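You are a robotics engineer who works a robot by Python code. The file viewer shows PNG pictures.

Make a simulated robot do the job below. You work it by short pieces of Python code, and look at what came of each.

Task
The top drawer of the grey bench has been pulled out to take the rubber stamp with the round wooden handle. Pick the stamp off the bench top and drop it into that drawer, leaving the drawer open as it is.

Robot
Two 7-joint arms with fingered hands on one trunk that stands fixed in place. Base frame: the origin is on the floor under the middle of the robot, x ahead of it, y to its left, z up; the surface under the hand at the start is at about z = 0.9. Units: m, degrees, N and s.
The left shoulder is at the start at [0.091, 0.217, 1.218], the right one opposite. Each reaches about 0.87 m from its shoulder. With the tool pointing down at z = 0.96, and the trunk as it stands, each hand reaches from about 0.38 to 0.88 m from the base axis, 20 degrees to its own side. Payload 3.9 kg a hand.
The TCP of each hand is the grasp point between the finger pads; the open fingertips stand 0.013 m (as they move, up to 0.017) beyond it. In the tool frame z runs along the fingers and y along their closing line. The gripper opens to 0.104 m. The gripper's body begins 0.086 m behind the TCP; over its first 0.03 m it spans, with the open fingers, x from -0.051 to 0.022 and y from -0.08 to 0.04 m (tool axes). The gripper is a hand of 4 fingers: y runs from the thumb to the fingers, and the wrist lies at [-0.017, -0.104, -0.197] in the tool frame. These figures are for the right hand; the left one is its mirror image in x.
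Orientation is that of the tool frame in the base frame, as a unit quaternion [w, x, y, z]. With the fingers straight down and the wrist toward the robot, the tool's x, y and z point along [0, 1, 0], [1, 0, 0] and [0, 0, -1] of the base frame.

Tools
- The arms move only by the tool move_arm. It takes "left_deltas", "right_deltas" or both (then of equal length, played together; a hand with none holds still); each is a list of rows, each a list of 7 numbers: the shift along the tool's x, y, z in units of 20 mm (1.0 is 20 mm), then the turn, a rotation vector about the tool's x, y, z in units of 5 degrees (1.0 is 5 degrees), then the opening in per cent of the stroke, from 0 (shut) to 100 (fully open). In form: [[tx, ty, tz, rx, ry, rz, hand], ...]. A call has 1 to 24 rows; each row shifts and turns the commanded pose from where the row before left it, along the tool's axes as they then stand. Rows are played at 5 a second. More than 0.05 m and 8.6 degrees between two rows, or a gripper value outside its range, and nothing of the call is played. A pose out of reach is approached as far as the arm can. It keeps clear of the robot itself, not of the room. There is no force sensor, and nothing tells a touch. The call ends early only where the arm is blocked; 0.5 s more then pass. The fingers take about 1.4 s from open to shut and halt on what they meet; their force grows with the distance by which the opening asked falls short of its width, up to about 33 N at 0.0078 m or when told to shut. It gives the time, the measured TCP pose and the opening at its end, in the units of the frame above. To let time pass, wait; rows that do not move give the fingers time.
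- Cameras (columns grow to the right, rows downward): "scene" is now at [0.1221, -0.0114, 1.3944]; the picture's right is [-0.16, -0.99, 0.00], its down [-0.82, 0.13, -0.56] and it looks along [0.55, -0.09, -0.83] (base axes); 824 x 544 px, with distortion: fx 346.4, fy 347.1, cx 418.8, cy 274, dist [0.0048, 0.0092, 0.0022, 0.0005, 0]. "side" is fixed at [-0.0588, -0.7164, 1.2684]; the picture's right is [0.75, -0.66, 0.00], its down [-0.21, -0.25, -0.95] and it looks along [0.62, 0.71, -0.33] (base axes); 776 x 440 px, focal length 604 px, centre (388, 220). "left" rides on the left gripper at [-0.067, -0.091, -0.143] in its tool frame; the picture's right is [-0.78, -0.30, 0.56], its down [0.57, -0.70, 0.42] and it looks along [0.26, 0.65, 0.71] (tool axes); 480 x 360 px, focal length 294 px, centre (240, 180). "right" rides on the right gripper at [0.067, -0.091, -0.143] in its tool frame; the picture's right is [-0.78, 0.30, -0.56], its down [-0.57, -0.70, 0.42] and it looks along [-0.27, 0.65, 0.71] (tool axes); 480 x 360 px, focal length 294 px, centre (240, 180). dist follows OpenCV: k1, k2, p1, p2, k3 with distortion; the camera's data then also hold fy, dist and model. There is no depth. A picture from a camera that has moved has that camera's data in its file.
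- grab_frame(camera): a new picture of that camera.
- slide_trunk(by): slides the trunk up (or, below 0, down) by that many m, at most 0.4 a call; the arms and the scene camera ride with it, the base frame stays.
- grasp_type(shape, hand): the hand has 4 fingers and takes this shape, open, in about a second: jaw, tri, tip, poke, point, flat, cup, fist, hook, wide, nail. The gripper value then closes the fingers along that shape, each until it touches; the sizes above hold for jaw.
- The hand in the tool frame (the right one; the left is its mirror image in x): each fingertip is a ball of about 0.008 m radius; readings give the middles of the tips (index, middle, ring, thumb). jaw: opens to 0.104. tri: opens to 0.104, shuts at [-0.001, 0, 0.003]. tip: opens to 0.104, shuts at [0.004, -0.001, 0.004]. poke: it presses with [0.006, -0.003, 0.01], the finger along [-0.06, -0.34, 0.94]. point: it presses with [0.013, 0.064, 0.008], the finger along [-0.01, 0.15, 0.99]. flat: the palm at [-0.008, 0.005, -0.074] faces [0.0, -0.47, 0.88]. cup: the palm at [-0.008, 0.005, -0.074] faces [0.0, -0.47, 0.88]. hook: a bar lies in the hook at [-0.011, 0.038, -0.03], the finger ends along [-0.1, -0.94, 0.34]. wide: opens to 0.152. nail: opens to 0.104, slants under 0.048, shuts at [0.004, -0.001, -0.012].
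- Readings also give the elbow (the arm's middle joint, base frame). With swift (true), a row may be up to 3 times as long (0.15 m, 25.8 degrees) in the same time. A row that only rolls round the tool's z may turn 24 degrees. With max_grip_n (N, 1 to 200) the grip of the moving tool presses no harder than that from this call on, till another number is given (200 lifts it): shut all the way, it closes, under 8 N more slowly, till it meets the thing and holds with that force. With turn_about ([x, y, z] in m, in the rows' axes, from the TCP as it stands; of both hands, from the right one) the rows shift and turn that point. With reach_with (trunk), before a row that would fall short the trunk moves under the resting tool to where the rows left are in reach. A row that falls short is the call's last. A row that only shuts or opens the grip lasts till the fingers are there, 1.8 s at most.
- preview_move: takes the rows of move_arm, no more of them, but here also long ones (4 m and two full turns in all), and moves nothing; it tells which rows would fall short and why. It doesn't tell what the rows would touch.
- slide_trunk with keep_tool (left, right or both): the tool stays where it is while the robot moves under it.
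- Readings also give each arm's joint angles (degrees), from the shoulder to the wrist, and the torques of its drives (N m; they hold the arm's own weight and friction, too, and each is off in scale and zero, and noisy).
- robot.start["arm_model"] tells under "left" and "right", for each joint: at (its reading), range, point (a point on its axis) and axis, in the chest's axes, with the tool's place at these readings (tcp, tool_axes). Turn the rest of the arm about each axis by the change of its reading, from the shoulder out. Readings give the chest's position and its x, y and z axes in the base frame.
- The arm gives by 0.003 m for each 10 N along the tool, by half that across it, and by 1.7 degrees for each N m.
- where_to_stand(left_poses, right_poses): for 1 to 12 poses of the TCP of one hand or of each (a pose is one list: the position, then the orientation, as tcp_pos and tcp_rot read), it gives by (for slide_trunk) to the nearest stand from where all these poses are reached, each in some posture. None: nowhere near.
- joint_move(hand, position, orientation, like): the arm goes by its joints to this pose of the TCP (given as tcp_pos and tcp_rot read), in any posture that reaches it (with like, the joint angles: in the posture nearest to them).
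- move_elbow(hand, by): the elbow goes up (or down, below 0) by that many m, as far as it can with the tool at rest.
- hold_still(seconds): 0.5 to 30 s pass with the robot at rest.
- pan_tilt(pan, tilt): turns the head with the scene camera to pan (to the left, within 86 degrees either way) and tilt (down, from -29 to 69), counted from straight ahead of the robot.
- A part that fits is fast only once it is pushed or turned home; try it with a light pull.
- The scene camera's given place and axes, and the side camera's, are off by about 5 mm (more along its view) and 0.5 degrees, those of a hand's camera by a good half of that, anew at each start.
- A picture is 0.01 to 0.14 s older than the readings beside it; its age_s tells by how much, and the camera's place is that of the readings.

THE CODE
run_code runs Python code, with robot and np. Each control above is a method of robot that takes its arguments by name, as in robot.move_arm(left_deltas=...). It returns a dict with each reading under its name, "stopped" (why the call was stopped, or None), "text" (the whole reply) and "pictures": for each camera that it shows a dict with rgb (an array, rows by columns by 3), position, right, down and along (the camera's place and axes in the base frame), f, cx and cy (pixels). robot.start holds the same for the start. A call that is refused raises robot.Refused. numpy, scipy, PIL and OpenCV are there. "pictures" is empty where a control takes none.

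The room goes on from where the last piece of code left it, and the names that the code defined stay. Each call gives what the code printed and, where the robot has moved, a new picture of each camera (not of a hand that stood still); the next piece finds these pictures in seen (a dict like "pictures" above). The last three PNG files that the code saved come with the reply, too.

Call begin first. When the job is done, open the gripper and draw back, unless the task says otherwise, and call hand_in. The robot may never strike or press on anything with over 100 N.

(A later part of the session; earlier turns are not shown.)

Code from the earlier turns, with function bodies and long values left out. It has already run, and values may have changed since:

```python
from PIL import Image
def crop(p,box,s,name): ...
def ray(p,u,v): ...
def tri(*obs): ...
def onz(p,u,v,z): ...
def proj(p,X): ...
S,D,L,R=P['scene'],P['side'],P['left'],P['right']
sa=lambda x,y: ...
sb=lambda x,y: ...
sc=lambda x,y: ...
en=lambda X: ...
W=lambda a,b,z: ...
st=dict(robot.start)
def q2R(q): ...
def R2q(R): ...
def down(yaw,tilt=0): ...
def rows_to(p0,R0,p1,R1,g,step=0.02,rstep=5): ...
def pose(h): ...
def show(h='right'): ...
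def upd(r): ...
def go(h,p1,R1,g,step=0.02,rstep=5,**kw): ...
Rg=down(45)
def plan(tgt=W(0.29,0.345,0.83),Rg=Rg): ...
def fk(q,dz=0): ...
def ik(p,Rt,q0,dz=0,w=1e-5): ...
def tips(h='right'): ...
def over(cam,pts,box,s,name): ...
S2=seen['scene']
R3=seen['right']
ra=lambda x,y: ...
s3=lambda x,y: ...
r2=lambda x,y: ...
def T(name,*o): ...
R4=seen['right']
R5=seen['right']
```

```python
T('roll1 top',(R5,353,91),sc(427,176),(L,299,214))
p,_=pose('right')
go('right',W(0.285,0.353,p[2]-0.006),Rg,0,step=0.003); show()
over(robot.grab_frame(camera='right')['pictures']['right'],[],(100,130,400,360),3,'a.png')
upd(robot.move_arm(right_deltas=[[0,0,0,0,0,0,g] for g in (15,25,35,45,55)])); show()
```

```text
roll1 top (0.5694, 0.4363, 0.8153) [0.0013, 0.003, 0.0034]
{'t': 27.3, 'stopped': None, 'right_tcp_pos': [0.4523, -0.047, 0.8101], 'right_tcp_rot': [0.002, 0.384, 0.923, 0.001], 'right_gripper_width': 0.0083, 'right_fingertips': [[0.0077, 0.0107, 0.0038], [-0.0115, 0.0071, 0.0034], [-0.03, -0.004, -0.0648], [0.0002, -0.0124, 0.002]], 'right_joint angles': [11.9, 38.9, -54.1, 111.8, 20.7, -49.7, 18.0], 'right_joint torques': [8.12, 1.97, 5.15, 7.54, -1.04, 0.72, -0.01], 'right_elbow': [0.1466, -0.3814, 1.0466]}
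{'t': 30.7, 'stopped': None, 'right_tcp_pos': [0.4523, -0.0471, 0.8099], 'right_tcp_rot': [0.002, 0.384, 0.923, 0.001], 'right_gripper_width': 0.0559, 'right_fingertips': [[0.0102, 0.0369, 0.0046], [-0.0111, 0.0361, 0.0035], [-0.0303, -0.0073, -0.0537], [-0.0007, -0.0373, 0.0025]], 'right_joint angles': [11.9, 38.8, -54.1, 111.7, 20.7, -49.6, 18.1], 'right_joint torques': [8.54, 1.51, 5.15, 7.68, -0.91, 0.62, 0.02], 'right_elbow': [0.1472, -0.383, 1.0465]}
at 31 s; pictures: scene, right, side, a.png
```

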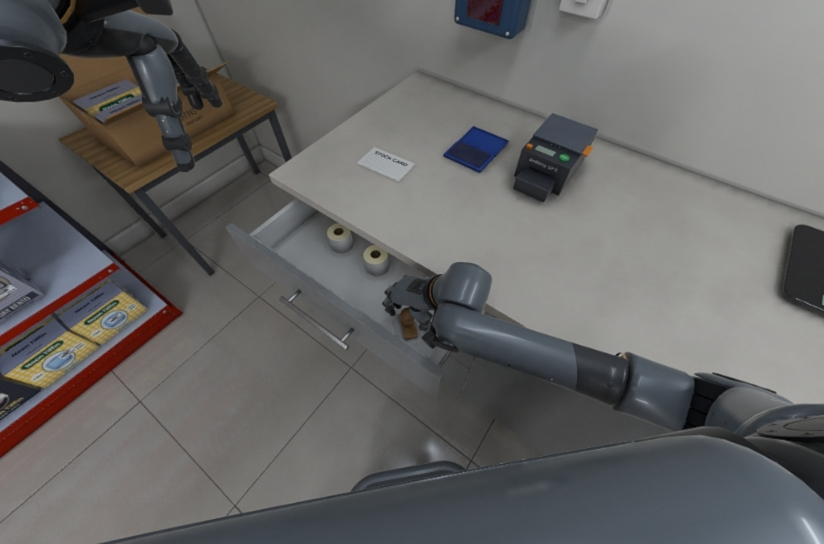

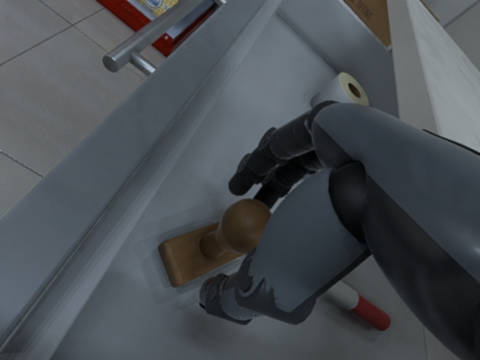

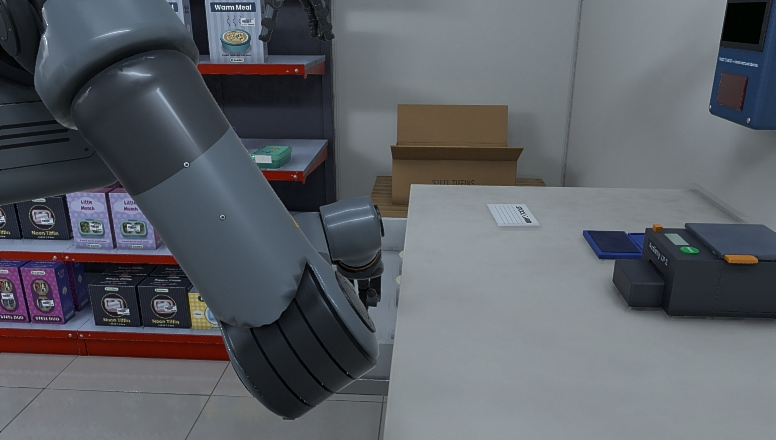

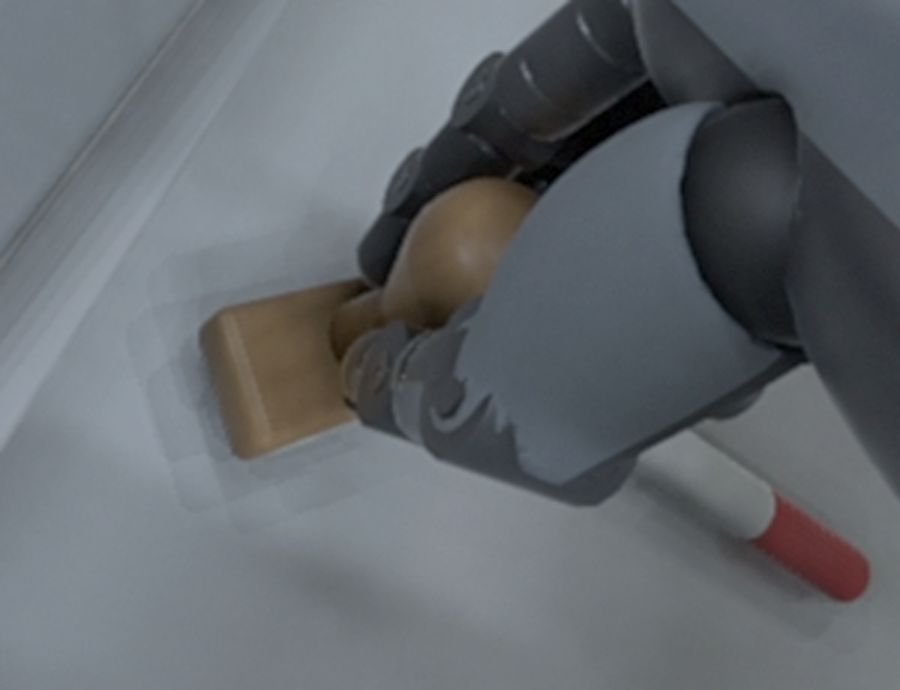

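```python
go('right',W(0.285,0.353,0.88),Rg,55,step=0.01); show()
go('right',W(0.285,0.353,1.02),Rg,55,step=0.02); show()
go('right',np.array([0.44,-0.25,1.09]),Rg,100,step=0.02); show()
upd(robot.hold_still(seconds=1.5))
seen={c:robot.grab_frame(camera=c)['pictures'][c] for c in ['right','scene','side']}
a=np.hstack([S2['rgb'][140:410,210:560],seen['scene']['rgb'][140:410,210:560]])
Image.fromarray(a).resize((1400,540),Image.BICUBIC).save('a.png')
```

```text
{'t': 32.8, 'stopped': None, 'right_tcp_pos': [0.4508, -0.0501, 0.8791], 'right_tcp_rot': [0.002, 0.384, 0.923, 0.001], 'right_gripper_width': 0.0564, 'right_fingertips': [[0.0102, 0.0369, 0.0046], [-0.0111, 0.0361, 0.0035], [-0.0303, -0.0073, -0.0537], [-0.0007, -0.0373, 0.0025]], 'right_joint angles': [13.9, 42.9, -50.4, 122.6, 25.2, -58.7, 19.9], 'right_joint torques': [9.19, 1.69, 5.45, 7.26, -0.94, 0.58, 0.01], 'right_elbow': [0.1614, -0.3975, 1.0633]}
{'t': 34.9, 'stopped': None, 'right_tcp_pos': [0.4553, -0.0485, 1.0178], 'right_tcp_rot': [-0.002, 0.382, 0.924, 0.0], 'right_gripper_width': 0.0564, 'right_fingertips': [[0.0102, 0.0369, 0.0046], [-0.0111, 0.0361, 0.0035], [-0.0303, -0.0073, -0.0537], [-0.0007, -0.0373, 0.0025]], 'right_joint angles': [24.3, 45.8, -40.1, 136.1, 40.2, -76.9, 24.6], 'right_joint torques': [10.28, 2.42, 6.32, 5.23, -0.91, 0.51, 0.06], 'right_elbow': [0.2078, -0.411, 1.0967]}
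{'t': 37.6, 'stopped': None, 'right_tcp_pos': [0.4398, -0.2464, 1.093], 'right_tcp_rot': [-0.003, 0.382, 0.924, 0.001], 'right_gripper_width': 0.0957, 'right_fingertips': [[0.012, 0.0599, 0.0033], [-0.0119, 0.0597, 0.0043], [-0.0303, -0.0073, -0.0537], [0.0005, -0.0598, 0.0018]], 'right_joint angles': [-2.6, 63.6, 10.6, 140.2, 78.9, -77.7, -1.1], 'right_joint torques': [7.45, 8.54, 6.6, 2.46, -0.75, 0.57, 0.07], 'right_elbow': [0.0879, -0.4819, 1.1527]}
at 39 s; pictures: scene, right, side, a.png
```

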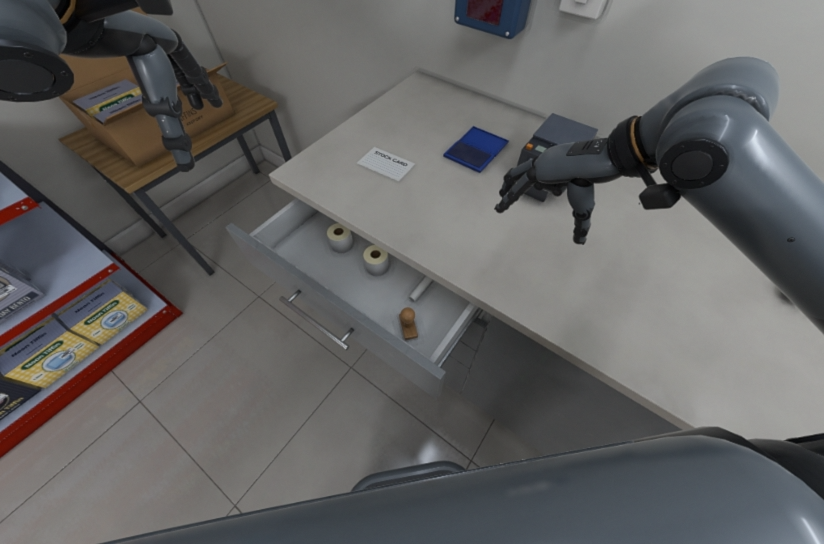

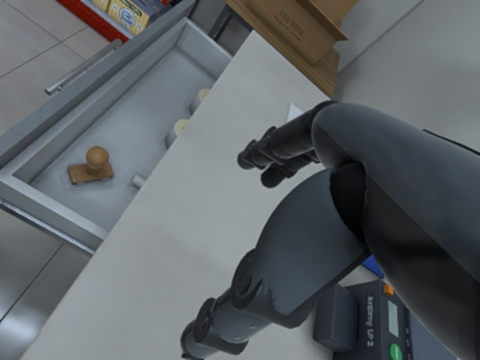

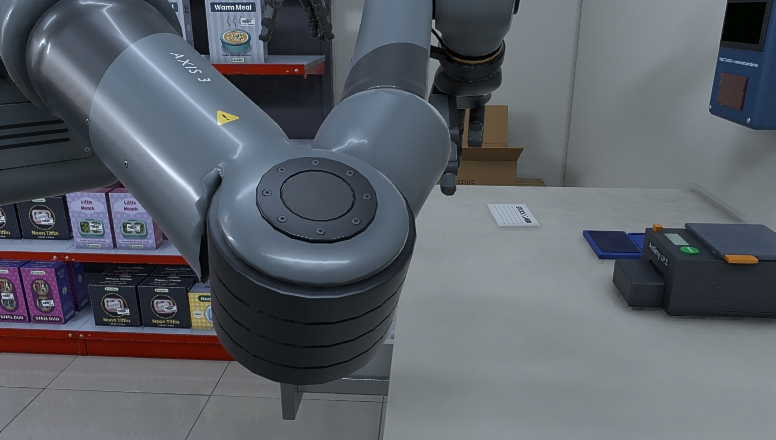

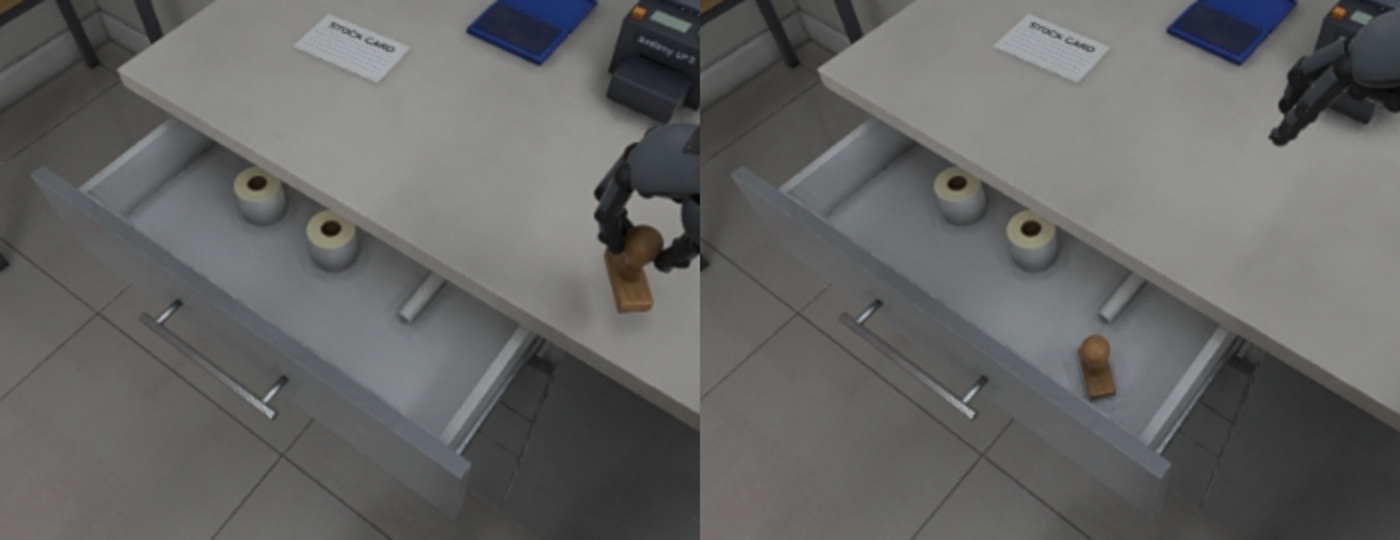

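Request:
hand_in()

```text
Handed in.
```

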